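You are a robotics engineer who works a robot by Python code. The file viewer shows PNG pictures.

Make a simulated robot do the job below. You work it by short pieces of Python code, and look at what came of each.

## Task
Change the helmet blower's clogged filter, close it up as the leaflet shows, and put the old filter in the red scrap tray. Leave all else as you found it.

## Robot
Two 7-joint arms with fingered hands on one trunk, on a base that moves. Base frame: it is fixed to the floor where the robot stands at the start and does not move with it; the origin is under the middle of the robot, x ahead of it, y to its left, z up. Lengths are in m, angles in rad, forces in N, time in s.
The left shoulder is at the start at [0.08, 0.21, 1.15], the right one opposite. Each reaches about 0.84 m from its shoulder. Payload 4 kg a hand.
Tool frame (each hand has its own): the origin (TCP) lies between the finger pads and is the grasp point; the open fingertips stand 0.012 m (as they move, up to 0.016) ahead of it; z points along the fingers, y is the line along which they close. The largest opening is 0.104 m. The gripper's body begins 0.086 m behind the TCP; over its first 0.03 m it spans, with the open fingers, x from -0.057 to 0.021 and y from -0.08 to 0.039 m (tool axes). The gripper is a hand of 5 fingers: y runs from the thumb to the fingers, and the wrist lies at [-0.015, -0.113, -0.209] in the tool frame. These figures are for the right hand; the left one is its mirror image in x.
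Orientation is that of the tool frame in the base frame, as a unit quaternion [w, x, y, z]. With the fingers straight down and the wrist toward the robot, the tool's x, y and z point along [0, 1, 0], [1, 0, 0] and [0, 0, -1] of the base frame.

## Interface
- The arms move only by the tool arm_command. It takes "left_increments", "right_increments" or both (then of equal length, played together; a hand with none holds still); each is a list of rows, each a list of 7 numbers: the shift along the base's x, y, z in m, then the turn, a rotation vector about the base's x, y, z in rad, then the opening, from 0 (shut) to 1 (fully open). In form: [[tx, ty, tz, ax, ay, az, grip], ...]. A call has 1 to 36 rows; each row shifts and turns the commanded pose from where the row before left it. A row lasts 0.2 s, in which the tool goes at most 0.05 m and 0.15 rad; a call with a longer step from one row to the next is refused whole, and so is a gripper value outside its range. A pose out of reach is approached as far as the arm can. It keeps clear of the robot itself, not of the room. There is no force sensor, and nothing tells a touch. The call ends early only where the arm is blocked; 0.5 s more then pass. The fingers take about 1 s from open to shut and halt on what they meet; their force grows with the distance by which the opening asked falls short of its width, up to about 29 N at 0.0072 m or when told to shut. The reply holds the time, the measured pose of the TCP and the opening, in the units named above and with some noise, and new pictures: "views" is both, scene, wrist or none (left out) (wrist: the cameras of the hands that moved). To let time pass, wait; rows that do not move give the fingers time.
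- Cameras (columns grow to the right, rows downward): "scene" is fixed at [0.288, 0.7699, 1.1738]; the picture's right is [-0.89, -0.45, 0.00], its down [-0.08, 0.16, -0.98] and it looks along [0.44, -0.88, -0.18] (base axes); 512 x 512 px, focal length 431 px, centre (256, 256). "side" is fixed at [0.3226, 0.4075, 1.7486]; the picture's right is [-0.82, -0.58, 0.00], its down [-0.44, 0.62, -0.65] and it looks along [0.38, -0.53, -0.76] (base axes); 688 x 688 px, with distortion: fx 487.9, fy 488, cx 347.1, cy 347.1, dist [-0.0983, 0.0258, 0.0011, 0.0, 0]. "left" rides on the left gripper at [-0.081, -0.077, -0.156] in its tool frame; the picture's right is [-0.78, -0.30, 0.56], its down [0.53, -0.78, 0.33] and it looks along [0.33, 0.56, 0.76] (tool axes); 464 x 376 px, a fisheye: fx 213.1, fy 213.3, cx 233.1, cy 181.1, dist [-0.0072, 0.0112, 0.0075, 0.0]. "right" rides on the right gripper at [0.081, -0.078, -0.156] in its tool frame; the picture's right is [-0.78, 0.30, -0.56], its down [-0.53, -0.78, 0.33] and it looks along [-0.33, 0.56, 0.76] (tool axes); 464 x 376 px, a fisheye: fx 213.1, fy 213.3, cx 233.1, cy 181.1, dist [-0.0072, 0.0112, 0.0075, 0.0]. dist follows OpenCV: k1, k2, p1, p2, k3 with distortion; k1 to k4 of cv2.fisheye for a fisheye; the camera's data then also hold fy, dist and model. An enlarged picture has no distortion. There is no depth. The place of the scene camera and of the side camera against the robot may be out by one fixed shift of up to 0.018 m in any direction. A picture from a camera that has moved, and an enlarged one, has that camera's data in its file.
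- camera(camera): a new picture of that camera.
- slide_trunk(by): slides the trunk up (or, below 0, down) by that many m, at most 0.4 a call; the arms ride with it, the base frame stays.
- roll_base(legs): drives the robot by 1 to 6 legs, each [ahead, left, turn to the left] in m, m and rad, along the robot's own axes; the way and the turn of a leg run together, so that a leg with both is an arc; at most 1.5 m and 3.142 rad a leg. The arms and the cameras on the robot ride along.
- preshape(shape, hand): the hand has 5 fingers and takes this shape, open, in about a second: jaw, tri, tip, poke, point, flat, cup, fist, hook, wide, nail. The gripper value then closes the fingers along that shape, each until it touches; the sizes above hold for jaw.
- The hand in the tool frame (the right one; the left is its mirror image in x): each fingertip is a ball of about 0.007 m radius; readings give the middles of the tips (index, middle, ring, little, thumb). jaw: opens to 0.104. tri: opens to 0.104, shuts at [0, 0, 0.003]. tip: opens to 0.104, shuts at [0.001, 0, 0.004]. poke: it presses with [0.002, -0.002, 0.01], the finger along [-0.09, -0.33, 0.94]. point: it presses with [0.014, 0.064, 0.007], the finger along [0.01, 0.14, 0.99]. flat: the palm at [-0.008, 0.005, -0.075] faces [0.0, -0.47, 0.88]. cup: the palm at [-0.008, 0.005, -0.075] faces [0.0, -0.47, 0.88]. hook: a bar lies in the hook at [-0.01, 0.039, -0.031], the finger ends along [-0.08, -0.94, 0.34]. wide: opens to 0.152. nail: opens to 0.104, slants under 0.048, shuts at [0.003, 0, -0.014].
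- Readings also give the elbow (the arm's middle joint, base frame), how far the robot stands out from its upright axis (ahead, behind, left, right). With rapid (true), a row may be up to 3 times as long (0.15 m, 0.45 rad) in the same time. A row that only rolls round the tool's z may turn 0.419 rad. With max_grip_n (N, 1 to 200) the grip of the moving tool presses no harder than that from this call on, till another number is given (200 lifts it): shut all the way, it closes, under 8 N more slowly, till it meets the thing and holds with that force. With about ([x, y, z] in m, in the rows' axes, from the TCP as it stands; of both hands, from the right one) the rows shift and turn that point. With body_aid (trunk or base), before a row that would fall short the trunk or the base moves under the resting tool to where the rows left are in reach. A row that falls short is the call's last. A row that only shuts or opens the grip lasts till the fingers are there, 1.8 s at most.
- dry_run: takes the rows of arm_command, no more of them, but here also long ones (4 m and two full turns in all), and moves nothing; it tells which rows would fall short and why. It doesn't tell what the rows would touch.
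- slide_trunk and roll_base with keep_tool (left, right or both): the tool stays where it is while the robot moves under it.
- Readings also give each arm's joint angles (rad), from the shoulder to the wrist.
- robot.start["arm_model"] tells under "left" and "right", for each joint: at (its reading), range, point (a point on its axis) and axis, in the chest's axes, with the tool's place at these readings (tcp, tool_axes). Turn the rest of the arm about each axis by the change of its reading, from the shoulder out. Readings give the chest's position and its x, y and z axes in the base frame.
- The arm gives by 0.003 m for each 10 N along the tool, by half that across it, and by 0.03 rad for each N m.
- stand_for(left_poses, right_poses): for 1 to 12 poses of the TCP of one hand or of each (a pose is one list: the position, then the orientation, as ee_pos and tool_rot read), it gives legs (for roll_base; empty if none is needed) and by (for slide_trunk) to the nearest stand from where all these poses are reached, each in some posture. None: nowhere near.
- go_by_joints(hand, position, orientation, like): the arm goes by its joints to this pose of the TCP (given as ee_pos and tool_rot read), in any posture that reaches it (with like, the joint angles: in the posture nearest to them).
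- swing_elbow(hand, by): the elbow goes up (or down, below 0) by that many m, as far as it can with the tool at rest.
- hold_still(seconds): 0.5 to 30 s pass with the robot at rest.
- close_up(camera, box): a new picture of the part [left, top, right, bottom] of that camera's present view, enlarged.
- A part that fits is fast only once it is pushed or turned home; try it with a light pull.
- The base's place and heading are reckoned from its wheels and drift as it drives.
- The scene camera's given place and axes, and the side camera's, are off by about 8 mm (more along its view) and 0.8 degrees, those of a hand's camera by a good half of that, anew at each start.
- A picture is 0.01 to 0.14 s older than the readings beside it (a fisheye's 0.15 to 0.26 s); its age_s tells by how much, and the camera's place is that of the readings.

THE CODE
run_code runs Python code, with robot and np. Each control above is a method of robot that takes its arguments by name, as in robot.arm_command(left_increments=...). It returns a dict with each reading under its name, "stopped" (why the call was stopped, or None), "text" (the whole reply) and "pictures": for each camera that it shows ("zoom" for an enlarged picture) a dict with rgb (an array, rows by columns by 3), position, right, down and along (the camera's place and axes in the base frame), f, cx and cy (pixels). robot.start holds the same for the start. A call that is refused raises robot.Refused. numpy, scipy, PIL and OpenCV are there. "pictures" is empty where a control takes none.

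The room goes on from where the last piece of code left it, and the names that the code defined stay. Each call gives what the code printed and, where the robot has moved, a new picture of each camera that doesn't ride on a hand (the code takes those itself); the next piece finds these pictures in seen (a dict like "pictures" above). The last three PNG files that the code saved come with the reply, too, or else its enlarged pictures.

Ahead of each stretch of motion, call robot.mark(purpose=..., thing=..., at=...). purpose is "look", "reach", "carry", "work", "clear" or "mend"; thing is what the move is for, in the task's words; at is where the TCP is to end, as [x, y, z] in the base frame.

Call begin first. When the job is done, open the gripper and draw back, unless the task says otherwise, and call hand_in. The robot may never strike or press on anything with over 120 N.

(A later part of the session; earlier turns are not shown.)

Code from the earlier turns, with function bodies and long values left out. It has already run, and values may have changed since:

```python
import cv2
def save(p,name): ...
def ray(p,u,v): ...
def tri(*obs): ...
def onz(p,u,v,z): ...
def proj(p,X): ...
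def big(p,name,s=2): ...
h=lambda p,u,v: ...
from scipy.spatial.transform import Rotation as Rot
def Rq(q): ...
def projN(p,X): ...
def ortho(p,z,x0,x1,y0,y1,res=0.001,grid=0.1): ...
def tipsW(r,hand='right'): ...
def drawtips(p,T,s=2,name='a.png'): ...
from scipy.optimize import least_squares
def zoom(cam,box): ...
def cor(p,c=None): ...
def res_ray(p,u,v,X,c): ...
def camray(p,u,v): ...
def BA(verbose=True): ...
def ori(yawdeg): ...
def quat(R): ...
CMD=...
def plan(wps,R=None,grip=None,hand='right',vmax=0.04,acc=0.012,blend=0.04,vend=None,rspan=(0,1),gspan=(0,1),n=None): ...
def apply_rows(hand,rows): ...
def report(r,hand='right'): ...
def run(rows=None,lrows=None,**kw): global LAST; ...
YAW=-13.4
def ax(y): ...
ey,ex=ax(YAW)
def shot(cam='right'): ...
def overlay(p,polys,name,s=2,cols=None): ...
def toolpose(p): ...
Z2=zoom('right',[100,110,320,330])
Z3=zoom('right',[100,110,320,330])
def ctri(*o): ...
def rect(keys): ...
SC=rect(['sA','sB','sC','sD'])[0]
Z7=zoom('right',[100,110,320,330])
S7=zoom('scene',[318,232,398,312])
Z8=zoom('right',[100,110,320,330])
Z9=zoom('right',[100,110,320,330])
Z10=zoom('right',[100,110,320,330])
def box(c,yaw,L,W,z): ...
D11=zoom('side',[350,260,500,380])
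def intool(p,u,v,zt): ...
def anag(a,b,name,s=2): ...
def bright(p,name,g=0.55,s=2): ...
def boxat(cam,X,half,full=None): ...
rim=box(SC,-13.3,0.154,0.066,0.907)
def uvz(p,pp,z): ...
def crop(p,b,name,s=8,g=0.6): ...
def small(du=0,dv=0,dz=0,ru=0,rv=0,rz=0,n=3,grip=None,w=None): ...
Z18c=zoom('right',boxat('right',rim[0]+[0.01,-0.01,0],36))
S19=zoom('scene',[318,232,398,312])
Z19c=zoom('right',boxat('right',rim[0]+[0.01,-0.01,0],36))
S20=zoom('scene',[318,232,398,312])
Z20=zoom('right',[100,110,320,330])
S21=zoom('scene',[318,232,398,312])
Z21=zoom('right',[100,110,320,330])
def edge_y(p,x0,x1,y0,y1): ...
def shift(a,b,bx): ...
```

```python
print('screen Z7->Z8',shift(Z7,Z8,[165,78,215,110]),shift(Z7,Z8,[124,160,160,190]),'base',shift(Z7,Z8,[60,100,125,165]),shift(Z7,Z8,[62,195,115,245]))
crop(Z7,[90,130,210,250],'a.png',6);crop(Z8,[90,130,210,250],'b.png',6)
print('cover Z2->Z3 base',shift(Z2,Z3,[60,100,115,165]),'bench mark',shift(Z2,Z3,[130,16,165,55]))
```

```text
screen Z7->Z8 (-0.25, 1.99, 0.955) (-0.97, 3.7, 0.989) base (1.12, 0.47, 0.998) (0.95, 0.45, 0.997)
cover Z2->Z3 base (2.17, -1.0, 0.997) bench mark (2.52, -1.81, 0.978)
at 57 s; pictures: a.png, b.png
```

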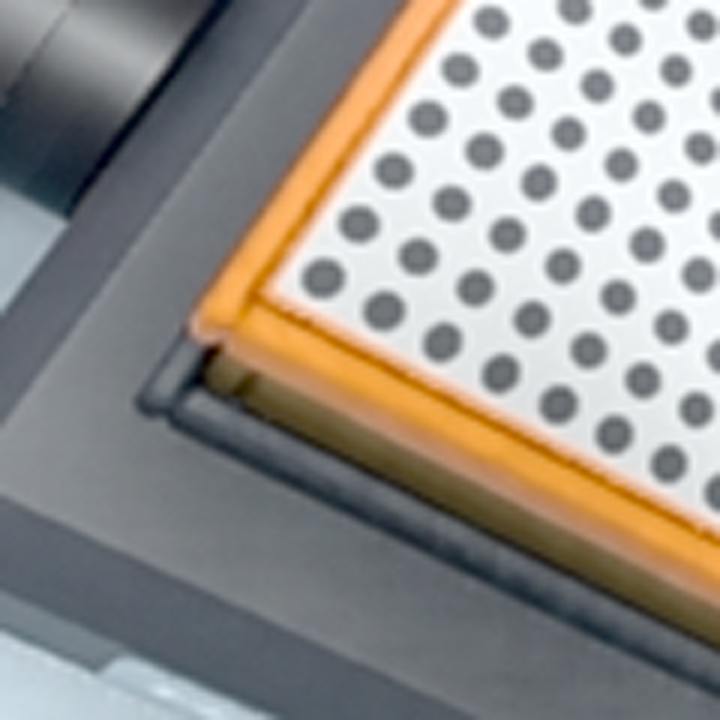

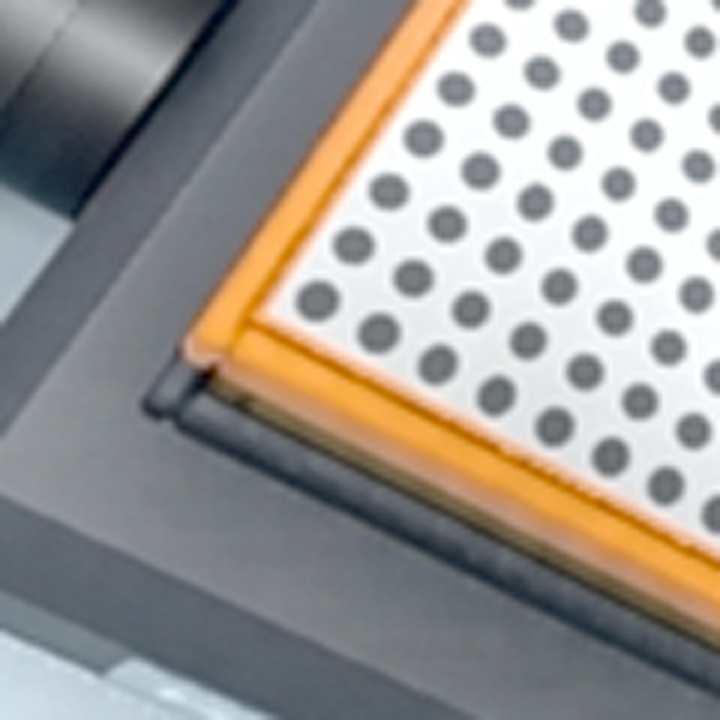

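```python
r=run(small(du=0.0008,dz=-0.005,rz=-0.15,w=[1,1.2,1]))
robot.mark(purpose='clear',thing='new filter',at=[float(CMD['right'][0][0]),float(CMD['right'][0][1]),0.98])
r=run([[0,0,0,0,0,0,0.76]])
```

```text
t 58.1 stopped None pos [ 0.5527 -0.3558  0.9245] err mm [-0.6  1.7  2.5] rot err deg [ 0.02 -0.25  0.28] w 0.053
  tips [[0.0096, 0.0331, 0.0035], [-0.009, 0.0332, 0.004], [-0.0249, -0.0061, -0.0658], [-0.0369, -0.0047, -0.0699], [0.0003, -0.0359, 0.0024]]
t 59.6 stopped None pos [ 0.5518 -0.356   0.9253] err mm [-1.5  1.5  3.3] rot err deg [ 0.13 -0.02 -0.3 ] w 0.0793
  tips [[0.0096, 0.0461, 0.0044], [-0.009, 0.0467, 0.0041], [-0.0249, -0.0067, -0.0583], [-0.0363, -0.0085, -0.0621], [0.0004, -0.0473, 0.0027]]
at 60 s; pictures: scene, side
```

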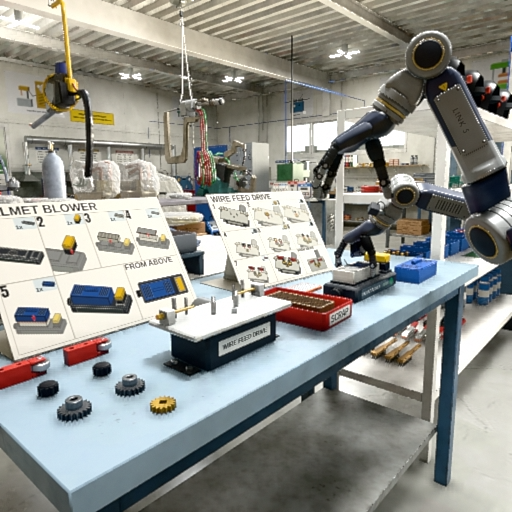

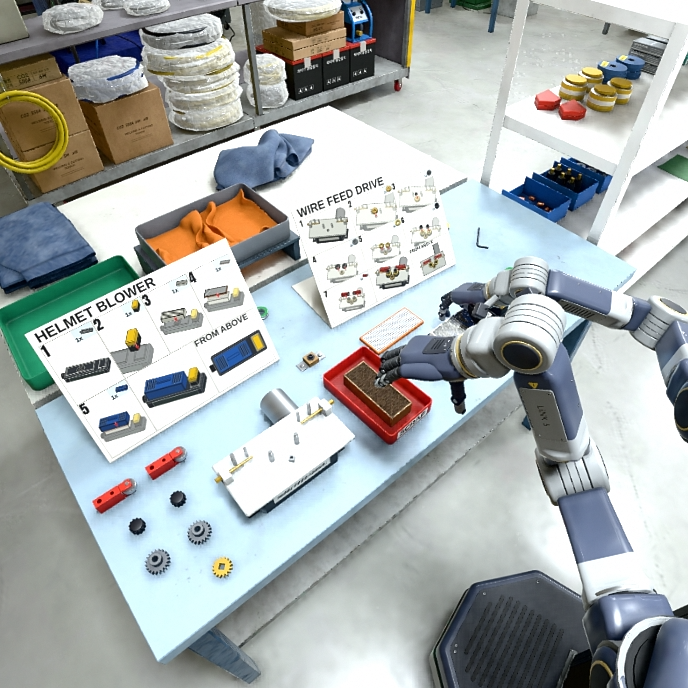

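```python
S22=zoom('scene',[318,232,398,312]);bright(S22,'b.png',0.75)
Z22c=zoom('right',boxat('right',rim[0]+[0.01,-0.01,0],36));bright(Z22c,'a.png')
Z22=zoom('right',[100,60,280,240]);
c1=np.array([onz(cor(D11),u/2-.25,v/2-.25,0.868) for u,v in[(262,989),(85,852),(496,576),(671,703)]])
print(c1.round(4).tolist())
def rect2(Q):
    A,B,C,D=Q;c=(A+B+C+D)/4;e=(A+B-C-D)/2;w=(B+C-A-D)/2
    return c.round(4),np.degrees(np.arctan2(-e[0],e[1])).round(2),np.linalg.norm(e).round(4),np.linalg.norm(w).round(4)
print(rect2(c1));SP2=rect2(c1)[0]
overlay(Z22,[box(SP2,rect2(c1)[1],0.156,0.066,0.868)],'c.png',cols=[(0,0,255)])
```

```text
[[0.6858, -0.2219, 0.868], [0.75, -0.2352, 0.868], [0.7128, -0.386, 0.868], [0.6485, -0.3708, 0.868]]
(array([ 0.6993, -0.3035,  0.868 ]), np.float64(-13.96), np.float64(0.1544), np.float64(0.0658))
at 60 s; pictures: b.png, a.png, c.png
```

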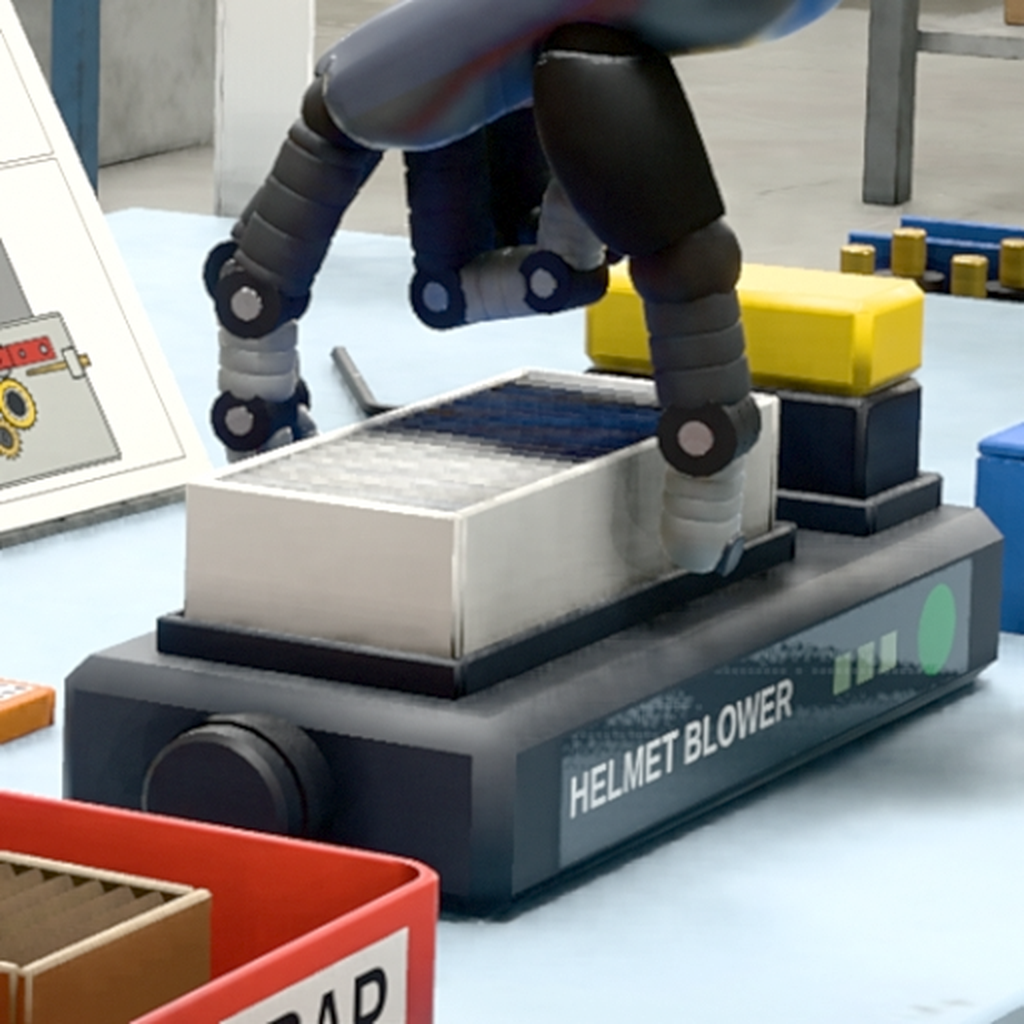

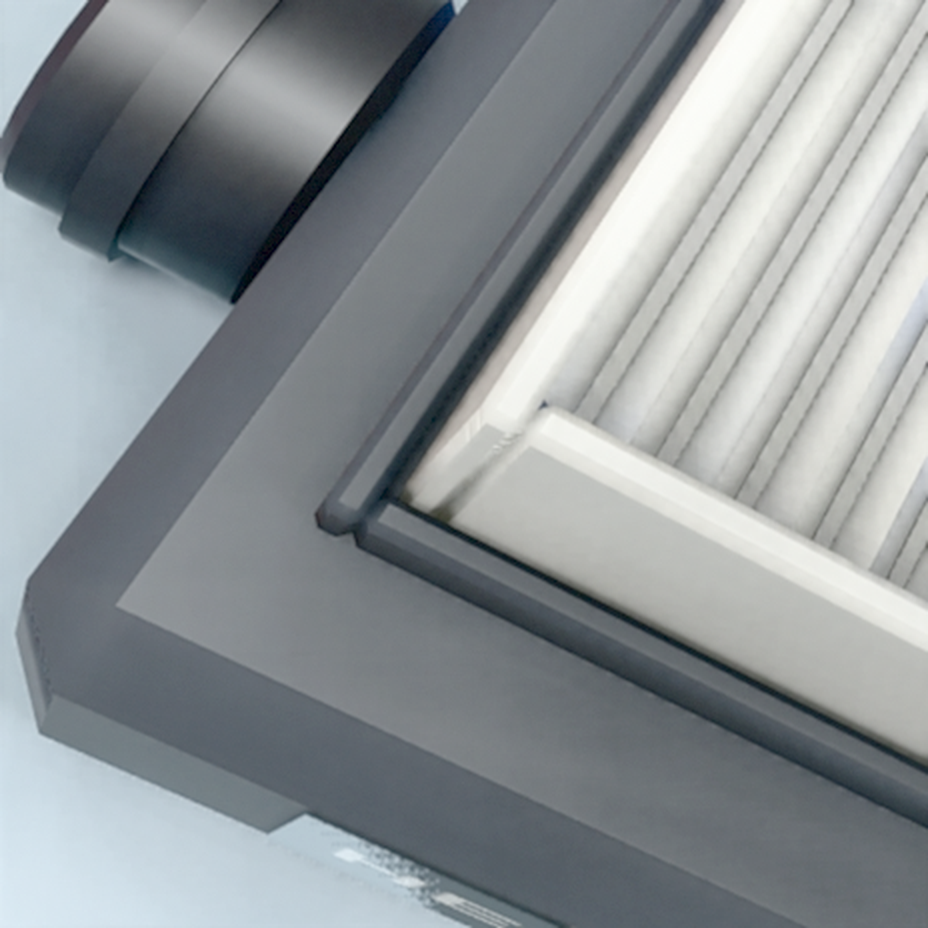

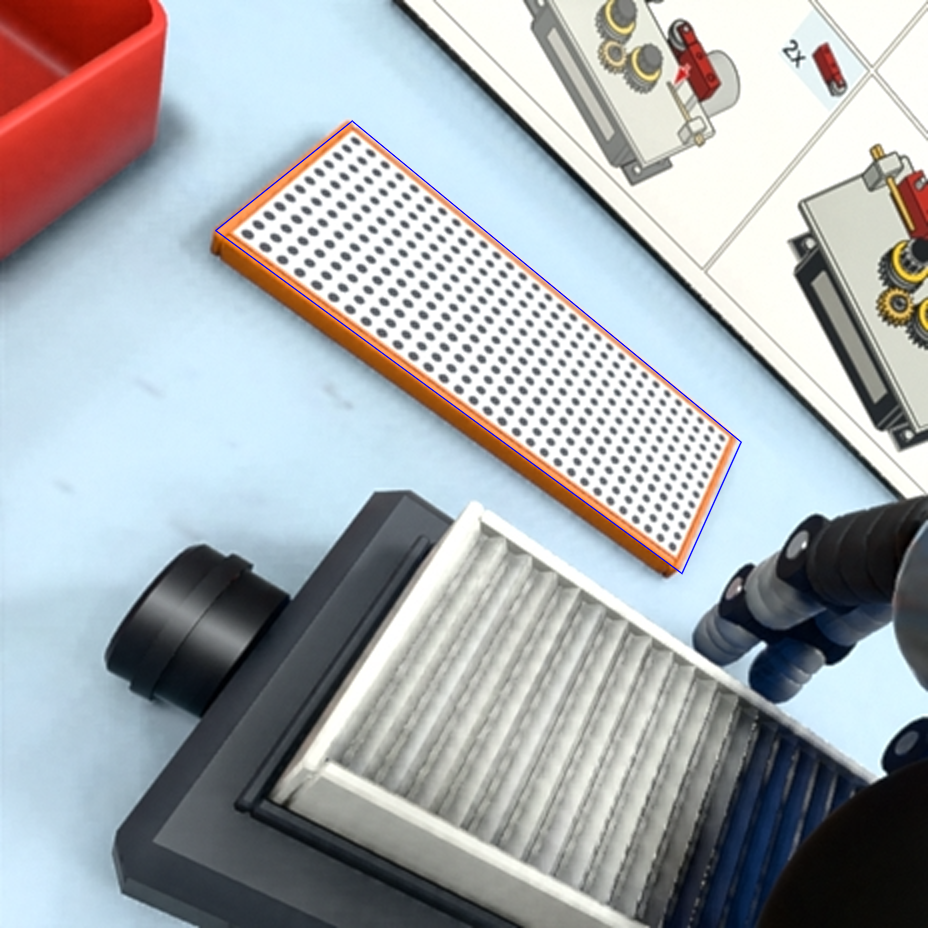

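```python
tg=np.array([0.7005,-0.3035,0.8695])
robot.mark(purpose='reach',thing='filter screen',at=[float(x) for x in tg])
c=CMD['right'][0]
rows=plan([[c[0],c[1],0.985],[tg[0],tg[1],0.975],tg],R=ori(-13.8),rspan=(0.2,0.7),grip=0.77,vmax=0.04,acc=0.01,vend=0.004,blend=0.035)
print(len(rows))
r=run(rows)
```

```text
15
t 63.1 stopped None pos [ 0.6985 -0.3028  0.8727] err mm [-2.   0.7  3.2] rot err deg [ 0.2   0.3  -0.17] w 0.0801
  tips [[0.0093, 0.047, 0.0039], [-0.0093, 0.0469, 0.0035], [-0.0247, -0.0066, -0.0561], [-0.0363, -0.0085, -0.0621], [0.0004, -0.0473, 0.0027]]
at 63 s; pictures: scene, side
```

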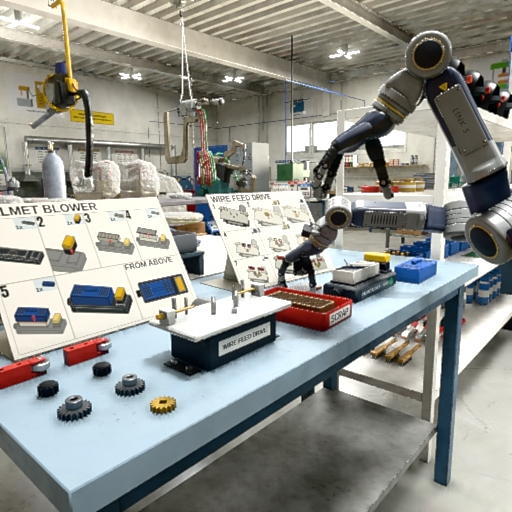

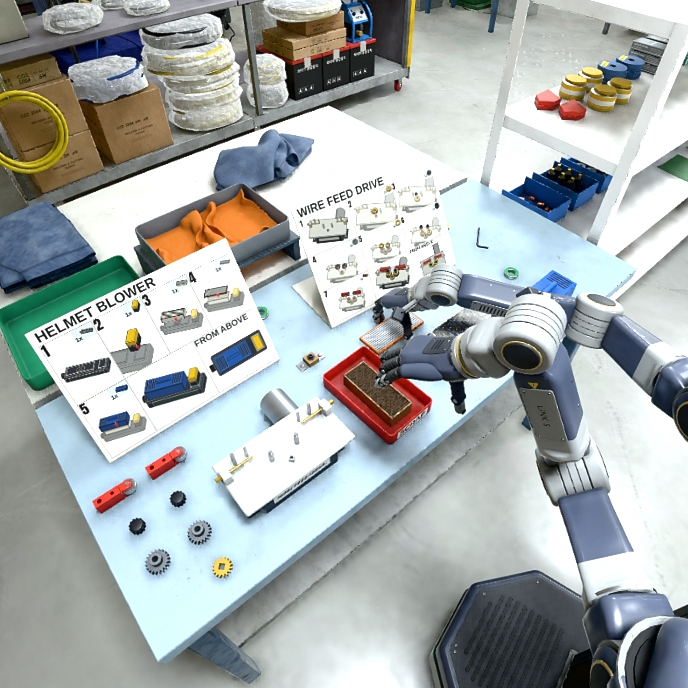

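```python
Z23=zoom('right',[100,110,320,330]);print(toolpose(Z23)[0]);anag(Z10,Z23,'a.png')
S23=zoom('scene',[270,250,340,320]);big(S23,'b.png')
D23=zoom('side',[350,280,440,370]);big(D23,'c.png',1)
```

```text
[ 0.69928512 -0.30142616  0.87024625]
at 63 s; pictures: a.png, b.png, c.png
```

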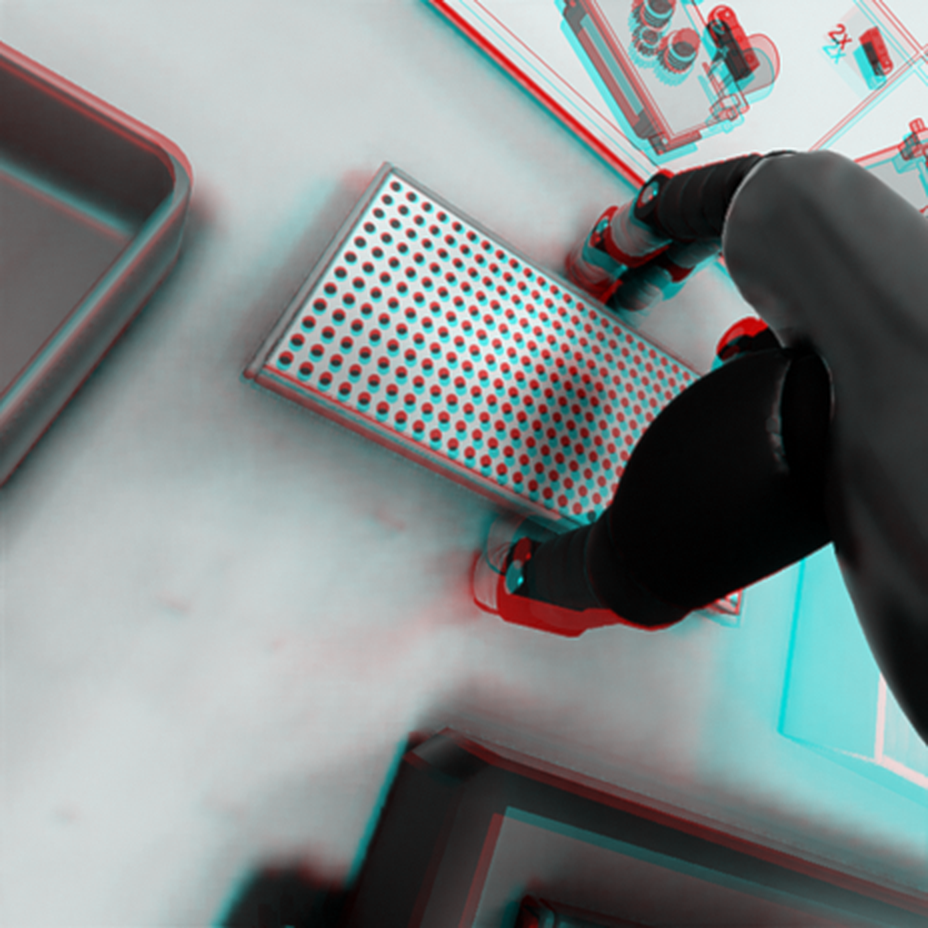

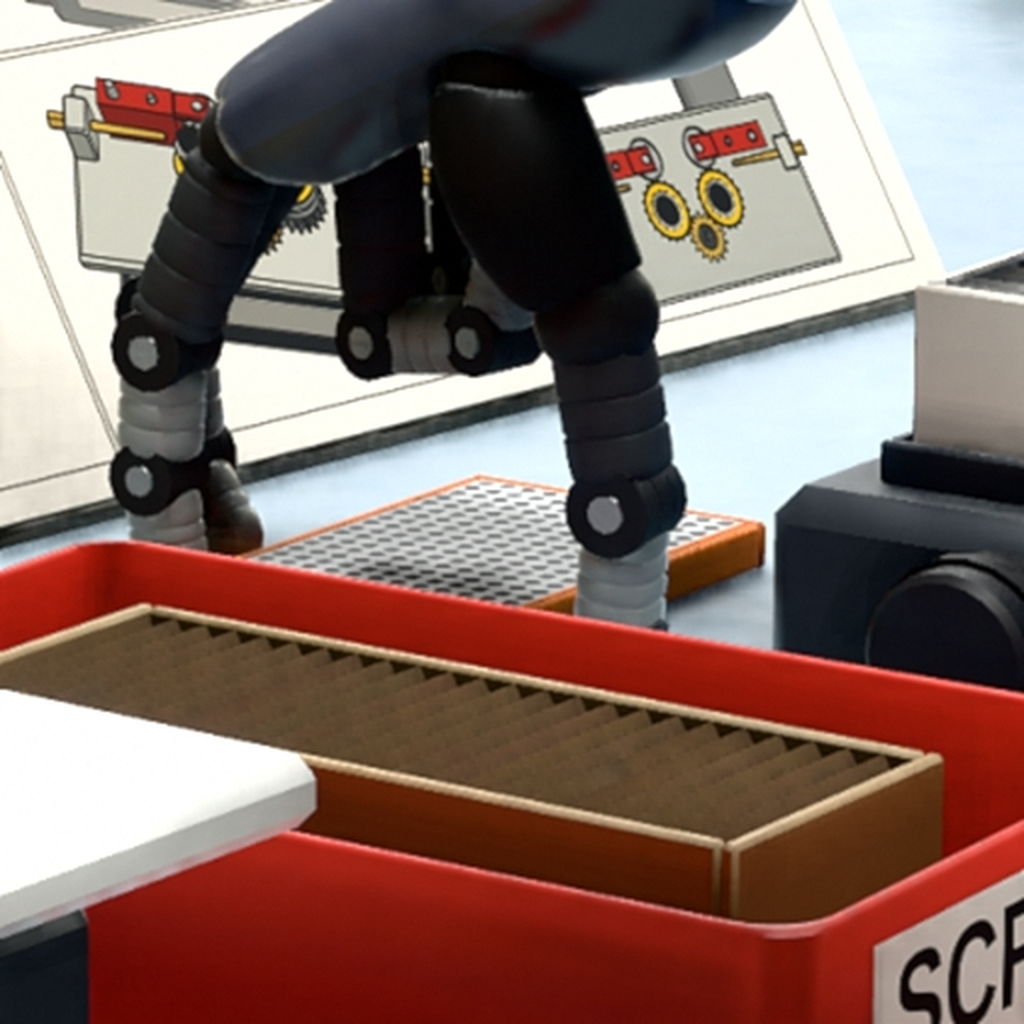

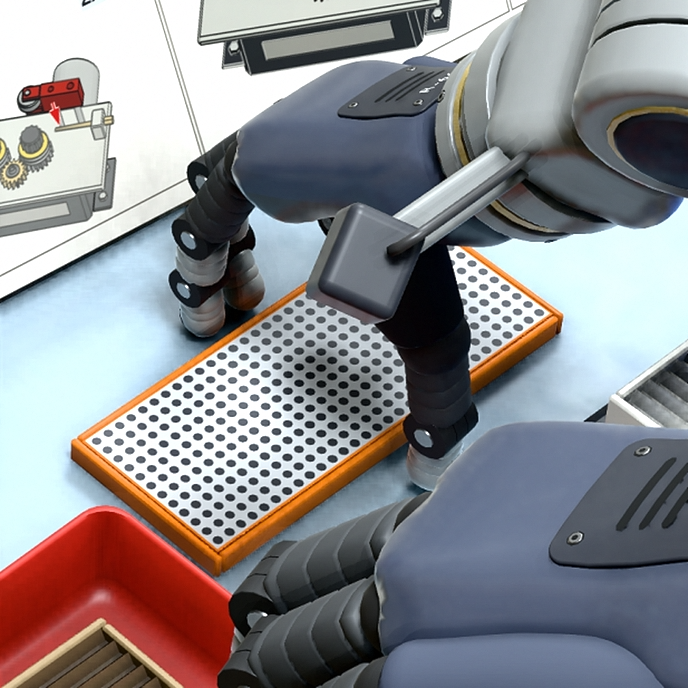

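```python
r=run([[0,0,0,0,0,0,0.0]],max_grip_n=12)
robot.mark(purpose='carry',thing='filter screen',at=[float(SC[0]),float(SC[1]),0.941])
r=run([[0,0,dz,0,0,0,0.0] for dz in (0.003,0.006,0.008,0.006)])
```

```text
t 64.6 stopped None pos [ 0.6988 -0.3028  0.8728] err mm [-1.7  0.7  3.3] rot err deg [ 0.27  0.21 -0.17] w 0.0621
  tips [[0.0095, 0.0368, 0.0042], [-0.0091, 0.0382, 0.0037], [-0.025, -0.0071, -0.0618], [-0.0355, -0.0078, -0.0659], [-0.0005, -0.0387, 0.0028]]
t 65.9 stopped None pos [ 0.6994 -0.3023  0.893 ] err mm [-1.1  1.2  0.5] rot err deg [ 0.2   0.3  -0.17] w 0.0612
  tips [[0.0093, 0.0379, 0.0038], [-0.0091, 0.0382, 0.0037], [-0.025, -0.0043, -0.0656], [-0.036, -0.0059, -0.0697], [0.0011, -0.0382, 0.0029]]
at 66 s; pictures: scene, side
```

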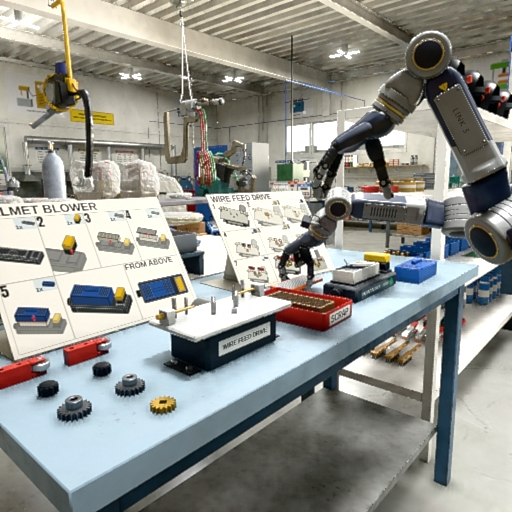

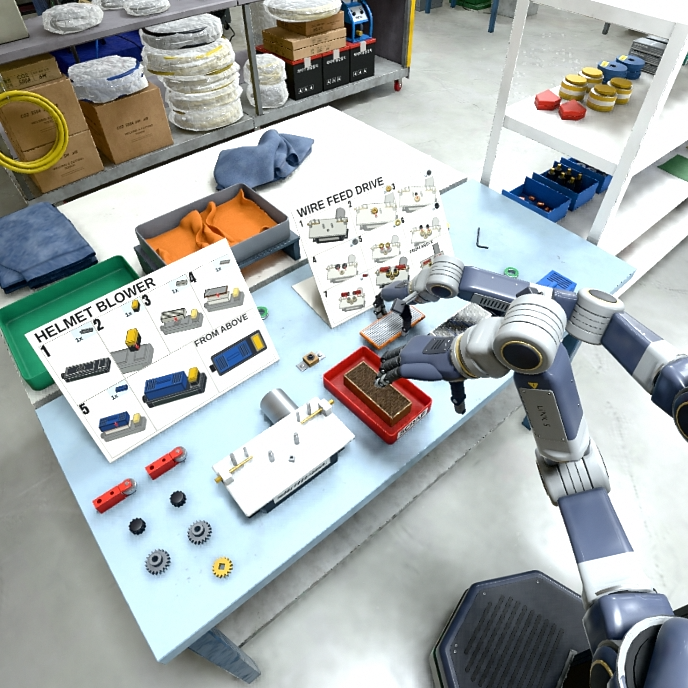

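```python
Z24=zoom('right',[100,110,320,330]);print(toolpose(Z24)[0]);anag(Z9,Z24,'a.png')
S24=zoom('scene',[265,245,345,325]);big(S24,'b.png')
```

```text
[ 0.70041403 -0.30229497  0.89267069]
at 66 s; pictures: a.png, b.png
```

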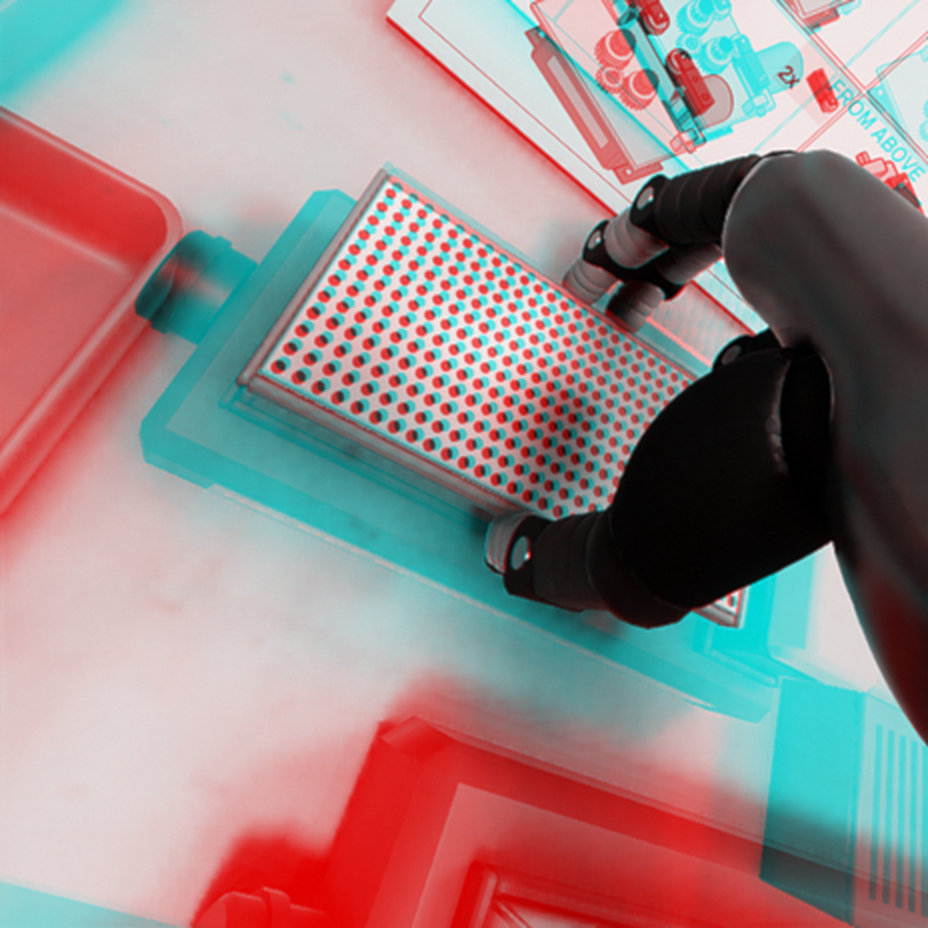

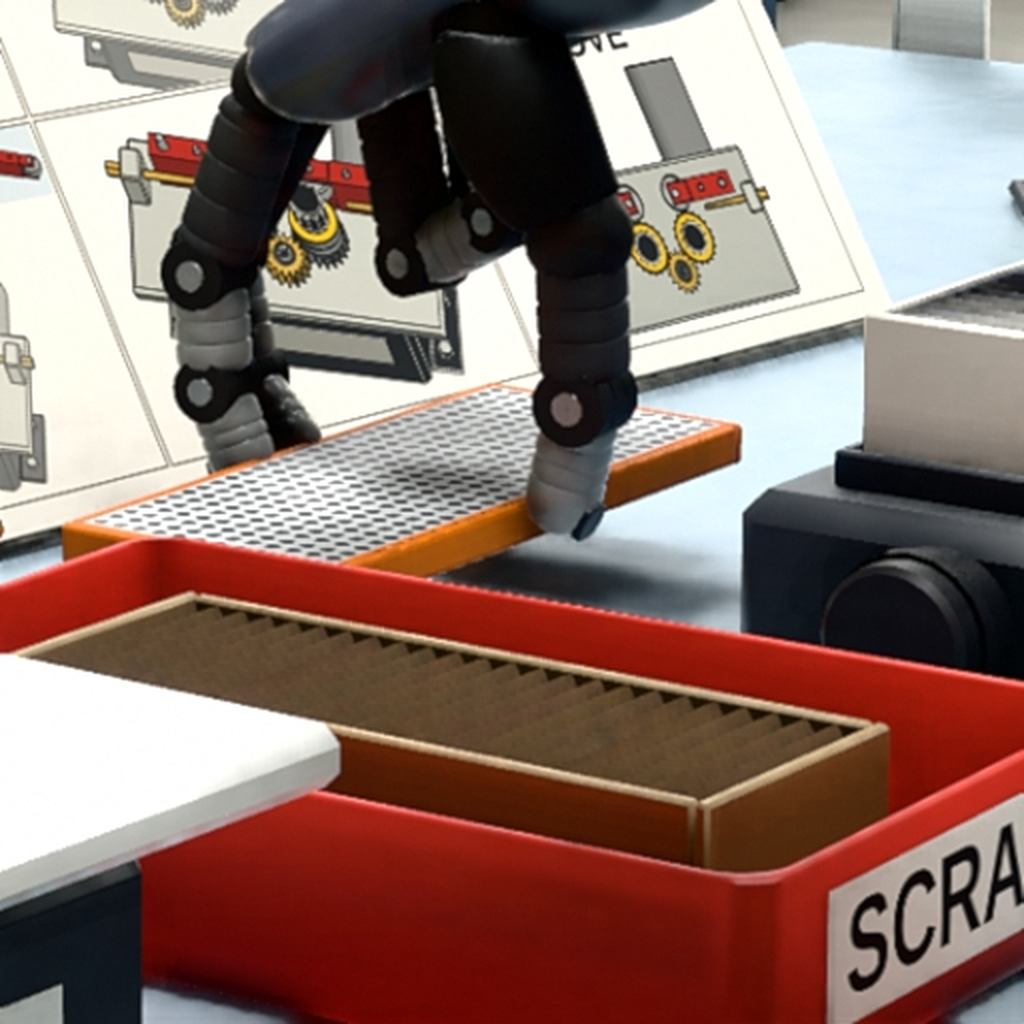

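```python
from scipy import ndimage as ndi
def dots(p):
    im=p['rgb'].astype(float);g=im.mean(2);bg=ndi.grey_closing(g,size=(11,11))
    m=(g<0.72*bg);lab,n=ndi.label(m);out=[]
    sat=im[...,0]-im[...,2]
    for i,sl in enumerate(ndi.find_objects(lab)):
        a=(lab[sl]==i+1).sum();hh,ww=sl[0].stop-sl[0].start,sl[1].stop-sl[1].start
        if 6<=a<=70 and max(hh,ww)<=10 and max(hh,ww)<=1.8*min(hh,ww) and a>0.55*hh*ww:
            s2=(slice(max(sl[0].start-1,0),sl[0].stop+1),slice(max(sl[1].start-1,0),sl[1].stop+1))
            w=np.clip(1-g[s2]/bg[s2]-0.08,0,1);yy,xx=np.mgrid[s2[0].start:s2[0].start+w.shape[0],s2[1].start:s2[1].start+w.shape[1]]
            if bg[sl].mean()>70 and abs(sat[sl].mean())<35: out.append([(w*xx).sum()/w.sum(),(w*yy).sum()/w.sum()])
    return np.array(out)
def raysT(p,uv):
    t,R=toolpose(p);q=cor(p)
    d=np.array(q['along'])+np.outer((uv[:,0]-q['cx'])/q['f'],q['right'])+np.outer((uv[:,1]-q['cy'])/q['f'],q['down'])
    return R.inv().apply(q['position']-t),R.inv().apply(d/np.linalg.norm(d,axis=1)[:,None])
def fitdots(p,zt,corner,pitch=None):
    uv=dots(p);o,d=raysT(p,uv);P=o+d*((zt-o[2])/d[:,2])[:,None]
    k=(abs(P[:,0])<0.078)&(abs(P[:,1])<0.033);uv,d,P=uv[k],d[k],P[k]
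    i0=np.argmin(np.linalg.norm(uv-np.array(corner),axis=1))
    px,py=pitch or (0.0056,0.0053)
    x=np.r_[P[i0],0,0,0,px,py]
    for rad in (0.014,0.025,0.04,0.07,0.2,0.2):
        Rr=Rot.from_rotvec(x[3:6]);n=Rr.apply([0,0,1]);Q=o+d*(((x[:3]-o)@n)/(d@n))[:,None];Lc=Rr.inv().apply(Q-x[:3])
        ij=np.round(Lc[:,:2]/x[6:8]);e=np.linalg.norm(Lc[:,:2]-ij*x[6:8],axis=1)
        k=(np.linalg.norm(Lc,axis=1)<rad)&(e<0.0016)&(ij[:,1]>=0)&(ij[:,1]<=10)&(ij[:,0]<=0)
        def f(x):
            W=x[:3]+Rot.from_rotvec(x[3:6]).apply(np.c_[ij[k]*x[6:8],np.zeros(k.sum())])-o
            r=np.cross(W,d[k]).ravel()/0.0001
            pri=(x[6:8]-np.array([px,py]))/(1e-7 if pitch else 1e-3)
            return np.r_[r,pri,x[3:5]/0.05,(x[2]-zt)/(0.01 if pitch else 1e-6)]
        s=least_squares(f,x,loss='soft_l1',x_scale=[1e-3]*3+[1e-2]*3+[1e-4]*2);x=s.x
    return x,int(k.sum()),ij[k].min(0),ij[k].max(0),np.sqrt(np.mean(s.fun[:-5]**2))*0.1
x7=fitdots(Z7,0.0012,(143.5,176.5));print(x7)
PITCH=tuple(x7[0][6:8])
def screenpose(p,corner,zt=0.002):
    x,n,a,b,e=fitdots(p,zt,corner,PITCH);Rr=Rot.from_rotvec(x[3:6])
    c=x[:3]+Rr.apply([-0.071,5*PITCH[1],0]);return c,Rr,n,e
for nm,p,cn in (('Z7',Z7,(143.5,176.5)),('Z8',Z8,(142.5,180)),('Z9',Z9,(141.5,181.5)),('Z23',Z23,(143,179)),('Z24',Z24,(139,183))):
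    c,Rr,n,e=screenpose(p,cn);print(nm,(c*1000).round(2),np.degrees(Rr.as_rotvec()).round(2),n,round(e,3))
```

```text
(array([ 0.07234035, -0.02561612,  0.0012    , -0.0019135 , -0.00188074,
        0.00164429,  0.00498115,  0.00498453]), 219, array([-29.,  -0.]), array([-0., 10.]), np.float64(0.04505566507664176))
Z7 [ 1.3  -0.81  1.02] [-0.11 -0.11  0.09] 219 0.045
Z8 [ 0.79 -2.48  0.66] [-0.56 -0.03  0.02] 215 0.038
Z9 [ 0.99 -3.22  0.79] [-0.79  0.62 -0.21] 217 0.045
Z23 [ 1.2  -0.32  3.47] [-0.22 -0.02 -0.69] 222 0.038
Z24 [ 1.33 -3.26  3.54] [-0.56 -0.67 -0.21] 219 0.036
at 66 s; pictures: none, as the robot has not moved
```

```python
t7=0.5*(toolpose(Z7)[0]+np.array([0.55,-0.3545,0.9402]))
tg=t7+(0.00245-0.0004)*ey;print(t7,tg)
Rg=ori(YAW)*Rot.from_rotvec(np.radians([0.45,0.56,0.3]))
c=CMD['right'][0]
rows=plan([[c[0],c[1],0.99],[tg[0],tg[1]-0.0008,0.99],[tg[0],tg[1]-0.0008,0.9505]],R=Rg,rspan=(0.2,0.7),vmax=0.032,acc=0.008,vend=0.004,blend=0.03)
print(len(rows))
r=run(rows)
```

```text
[ 0.55079754 -0.35443313  0.94006603] [ 0.55279173 -0.35490821  0.94006603]
15
t 69.1 stopped None pos [ 0.5518 -0.3554  0.9524] err mm [-1.   0.3  1.9] rot err deg [0.14 0.17 0.14] w 0.0619
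  tips [[0.0088, 0.0363, 0.0048], [-0.0091, 0.0382, 0.0037], [-0.025, -0.0043, -0.0656], [-0.036, -0.0059, -0.0697], [-0.0002, -0.0387, 0.0033]]
at 69 s; pictures: scene, side
```

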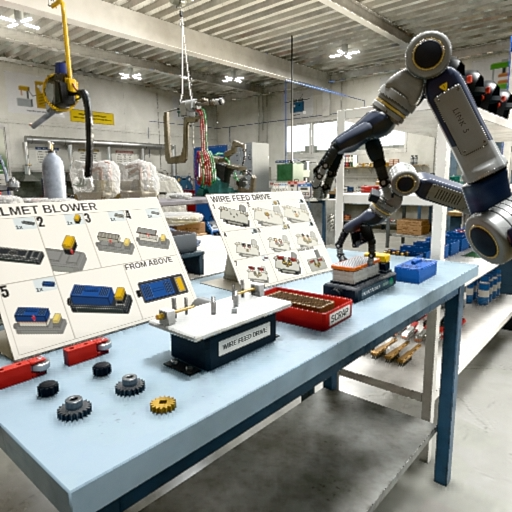

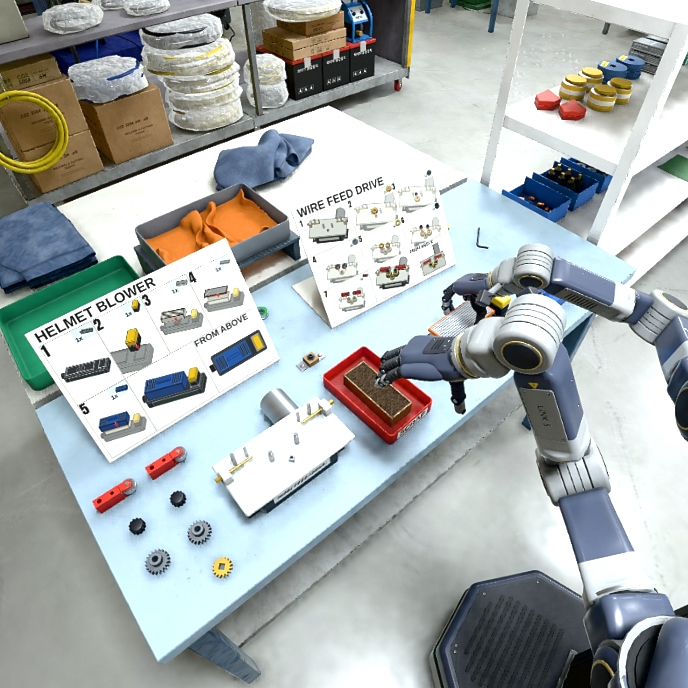

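```python
Z25=zoom('right',[100,110,320,330]);print(toolpose(Z25)[0])
c,Rr,n,e=screenpose(Z25,(139,183));print((c*1000).round(2),np.degrees(Rr.as_rotvec()).round(2),n)
S25=zoom('scene',[318,232,398,312]);bright(S25,'b.png',0.75)
Z25c=zoom('right',boxat('right',rim[0]+[0.01,-0.01,0],36));bright(Z25c,'a.png')
anag(S7,S25,'c.png')
```

```text
[ 0.55402834 -0.35493076  0.94993859]
[ 1.03 -3.26  3.89] [-1.07 -0.78 -0.61] 219
at 69 s; pictures: b.png, a.png, c.png
```

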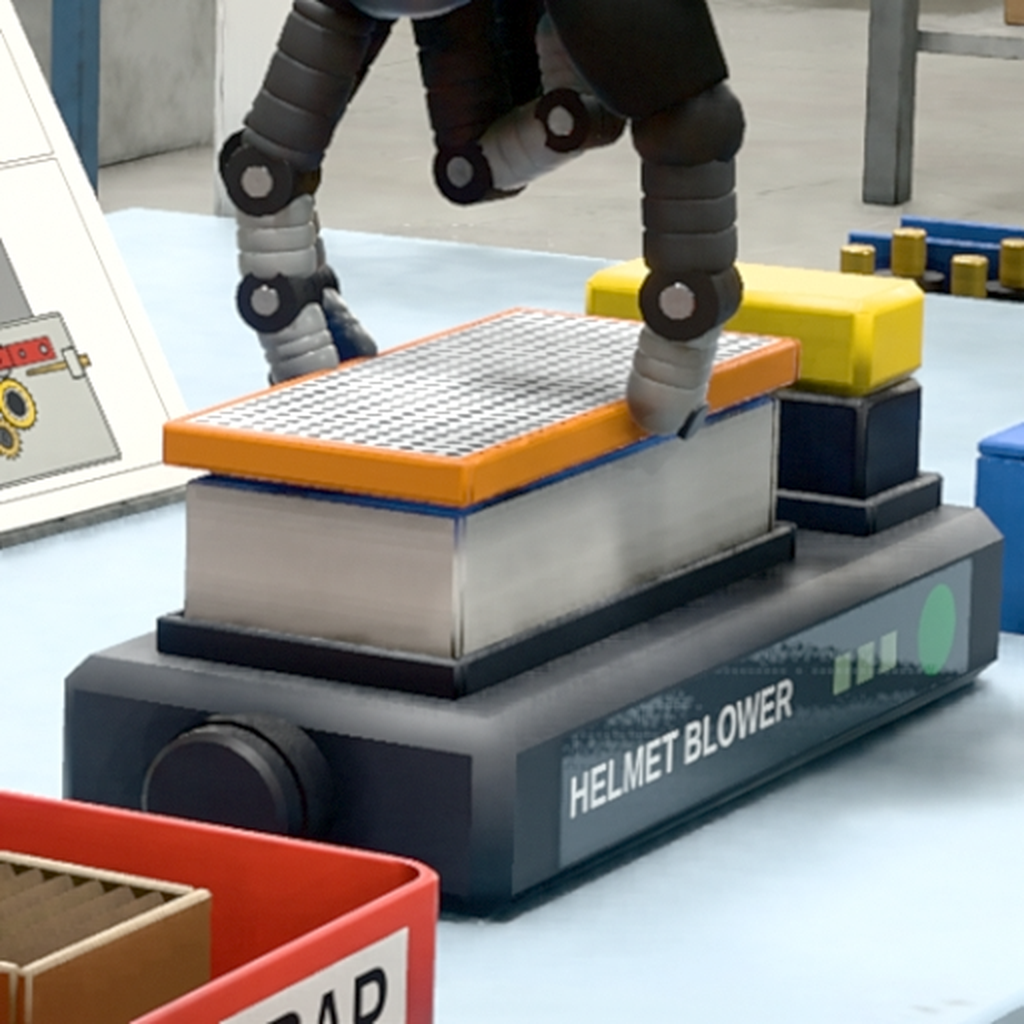

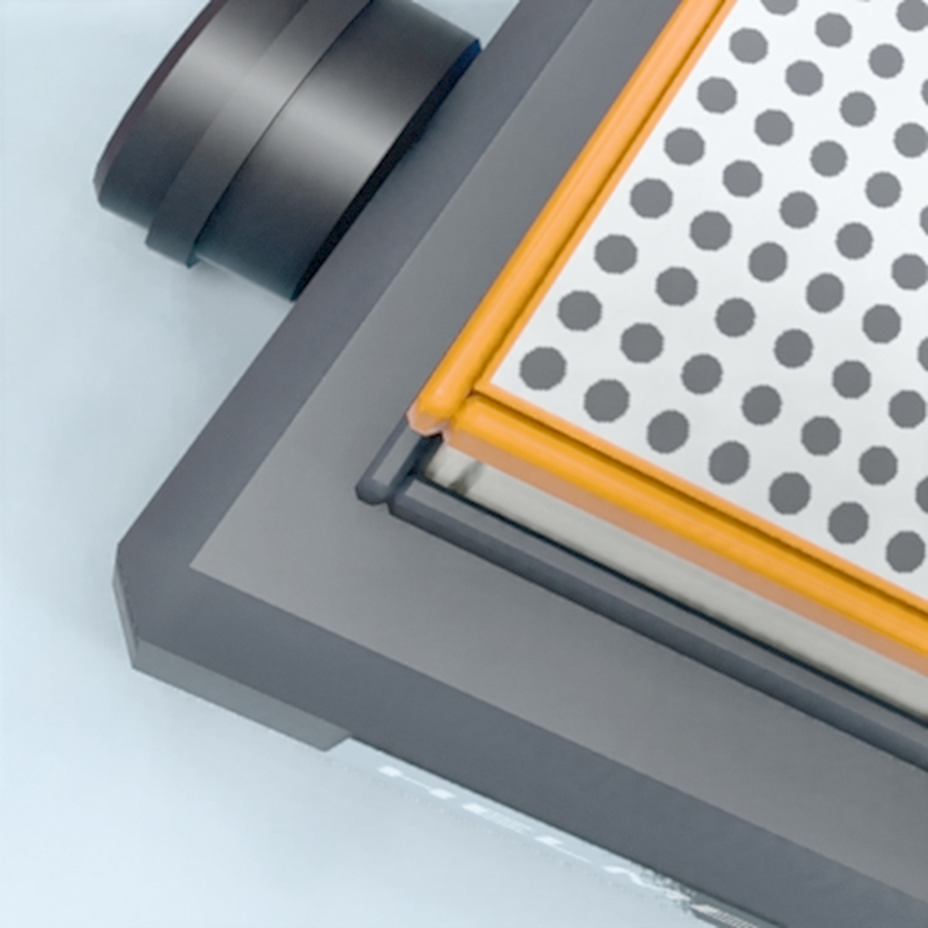

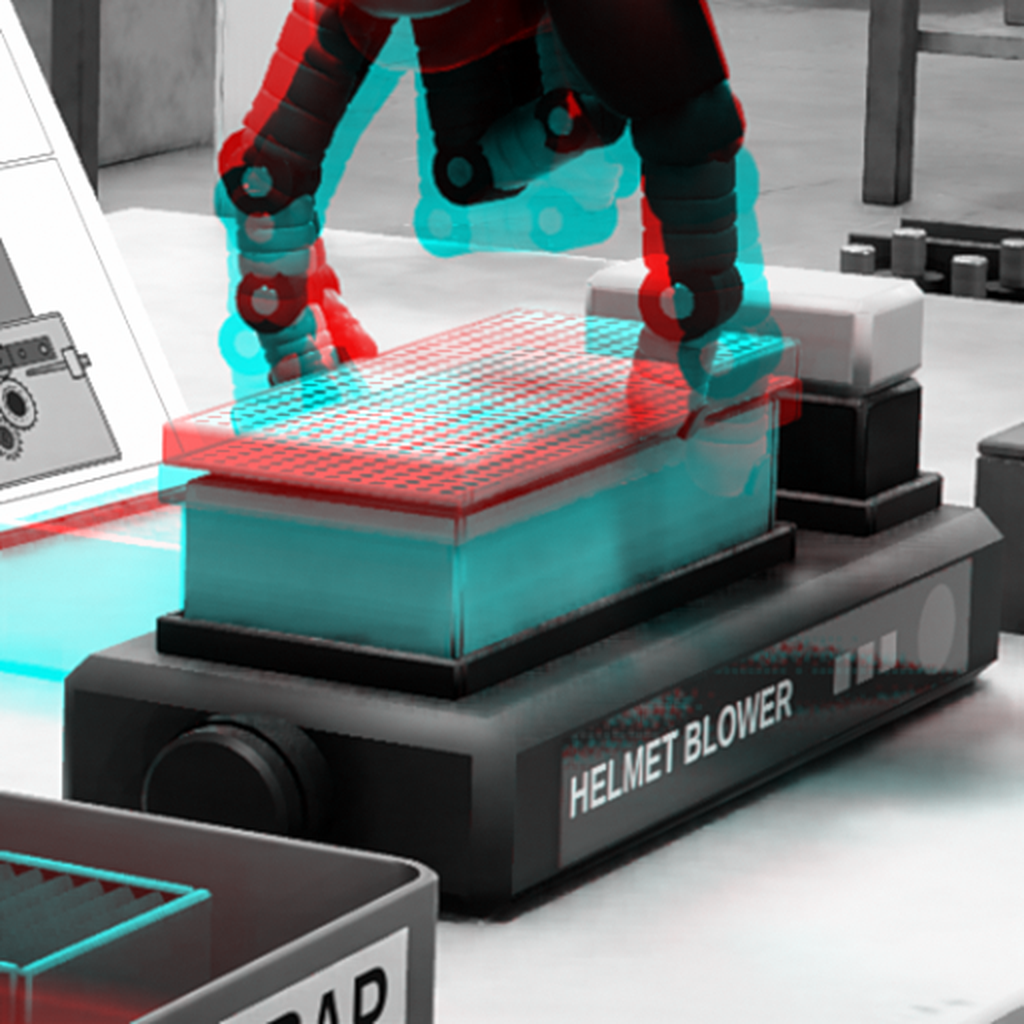

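```python
def scrW(p,cn):
    c,Rr,n,e=screenpose(p,cn);t,R=toolpose(p);W=t+R.apply(c-Rr.apply([0.0012,0,0]))
    return np.array([W@ey,W@ex,W[2]]).round(4),np.degrees((R*Rr*ori(YAW).inv()).as_rotvec()).round(2)
print('now',scrW(Z25,(139,183)),'base corner',uvz(Z25c,[(190,566)],0.9),'rim',uvz(Z25c,[(356,490)],0.9035),'filter left',uvz(Z25c,[(424,468)],0.907))
Z7_=lambda x,y:(2*(90+x/6),2*(130+y/6))
print('Z7',scrW(Z7,(143.5,176.5)),'base corner',uvz(Z7,[(169,419)],0.9),'rim',uvz(Z7,[Z7_(137,400)],0.9035),'filter left',uvz(Z7,[Z7_(203,372)],0.907))
print('Z22c rim',uvz(Z22c,[(316,517)],0.9035),'filter left',uvz(Z22c,[(402,495)],0.907),'base corner',uvz(Z22c,[(117,604)],0.9))
```

```text
now (array([ 0.6179, -0.217 ,  0.9461]), array([-0.24, -0.33,  0.4 ])) base corner [[0.5768, -0.1318]] rim [[0.5871, -0.1393]] filter left [[0.5905, -0.1428]]
Z7 (array([ 0.6179, -0.2168,  0.9389]), array([ 0.14, -0.14, -0.09])) base corner [[0.5765, -0.1312]] rim [[0.587, -0.1387]] filter left [[0.5908, -0.142]]
Z22c rim [[0.5857, -0.1388]] filter left [[0.589, -0.1428]] base corner [[0.5755, -0.1313]]
at 69 s; pictures: none, as the robot has not moved
```

```python
robot.mark(purpose='work',thing='filter screen',at=[float(CMD['right'][0][0]),float(CMD['right'][0][1]),0.943])
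r=run(small(dv=-0.0005,dz=-0.002,ru=0.3,rv=0.2,rz=-0.2,n=1)+small(dz=-0.0075,w=[1,1,1,0.7]))
```

```text
t 70.3 stopped None pos [ 0.5513 -0.3556  0.9432] err mm [-1.4  0.6  2.2] rot err deg [-0.18  0.21 -0.16] w 0.0619
  tips [[0.0088, 0.0363, 0.0048], [-0.0091, 0.0382, 0.0037], [-0.025, -0.0043, -0.0656], [-0.036, -0.0059, -0.0697], [-0.0002, -0.0387, 0.0033]]
at 70 s; pictures: scene, side
```

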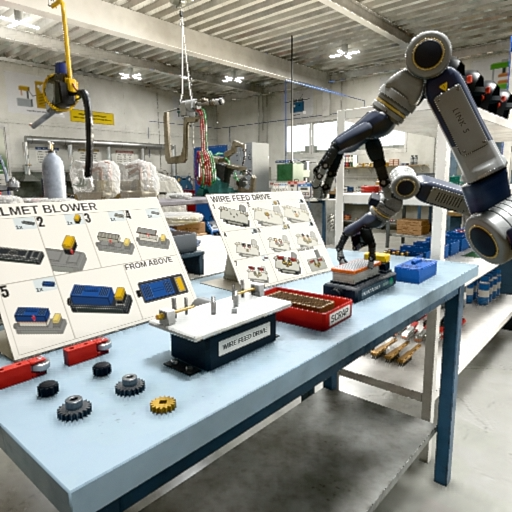

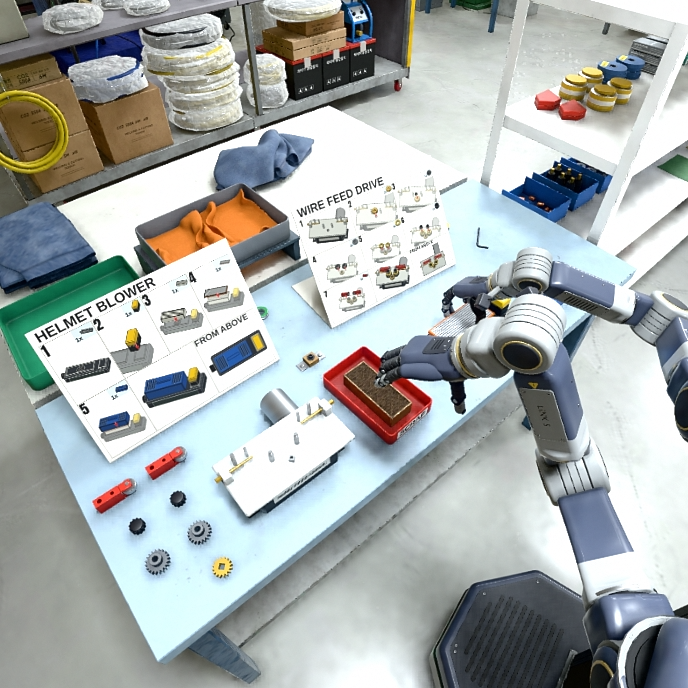

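```python
S26=zoom('scene',[318,232,398,312]);bright(S26,'b.png',0.75);anag(S7,S26,'c.png')
Z26=zoom('right',[100,110,320,330]);print(scrW(Z26,(139,183)),toolpose(Z26)[0])
```

```text
(array([ 0.6155, -0.2182,  0.9388]), array([-0.25, -0.3 ,  0.12])) [ 0.55145621 -0.35547037  0.94269064]
at 70 s; pictures: b.png, c.png
```

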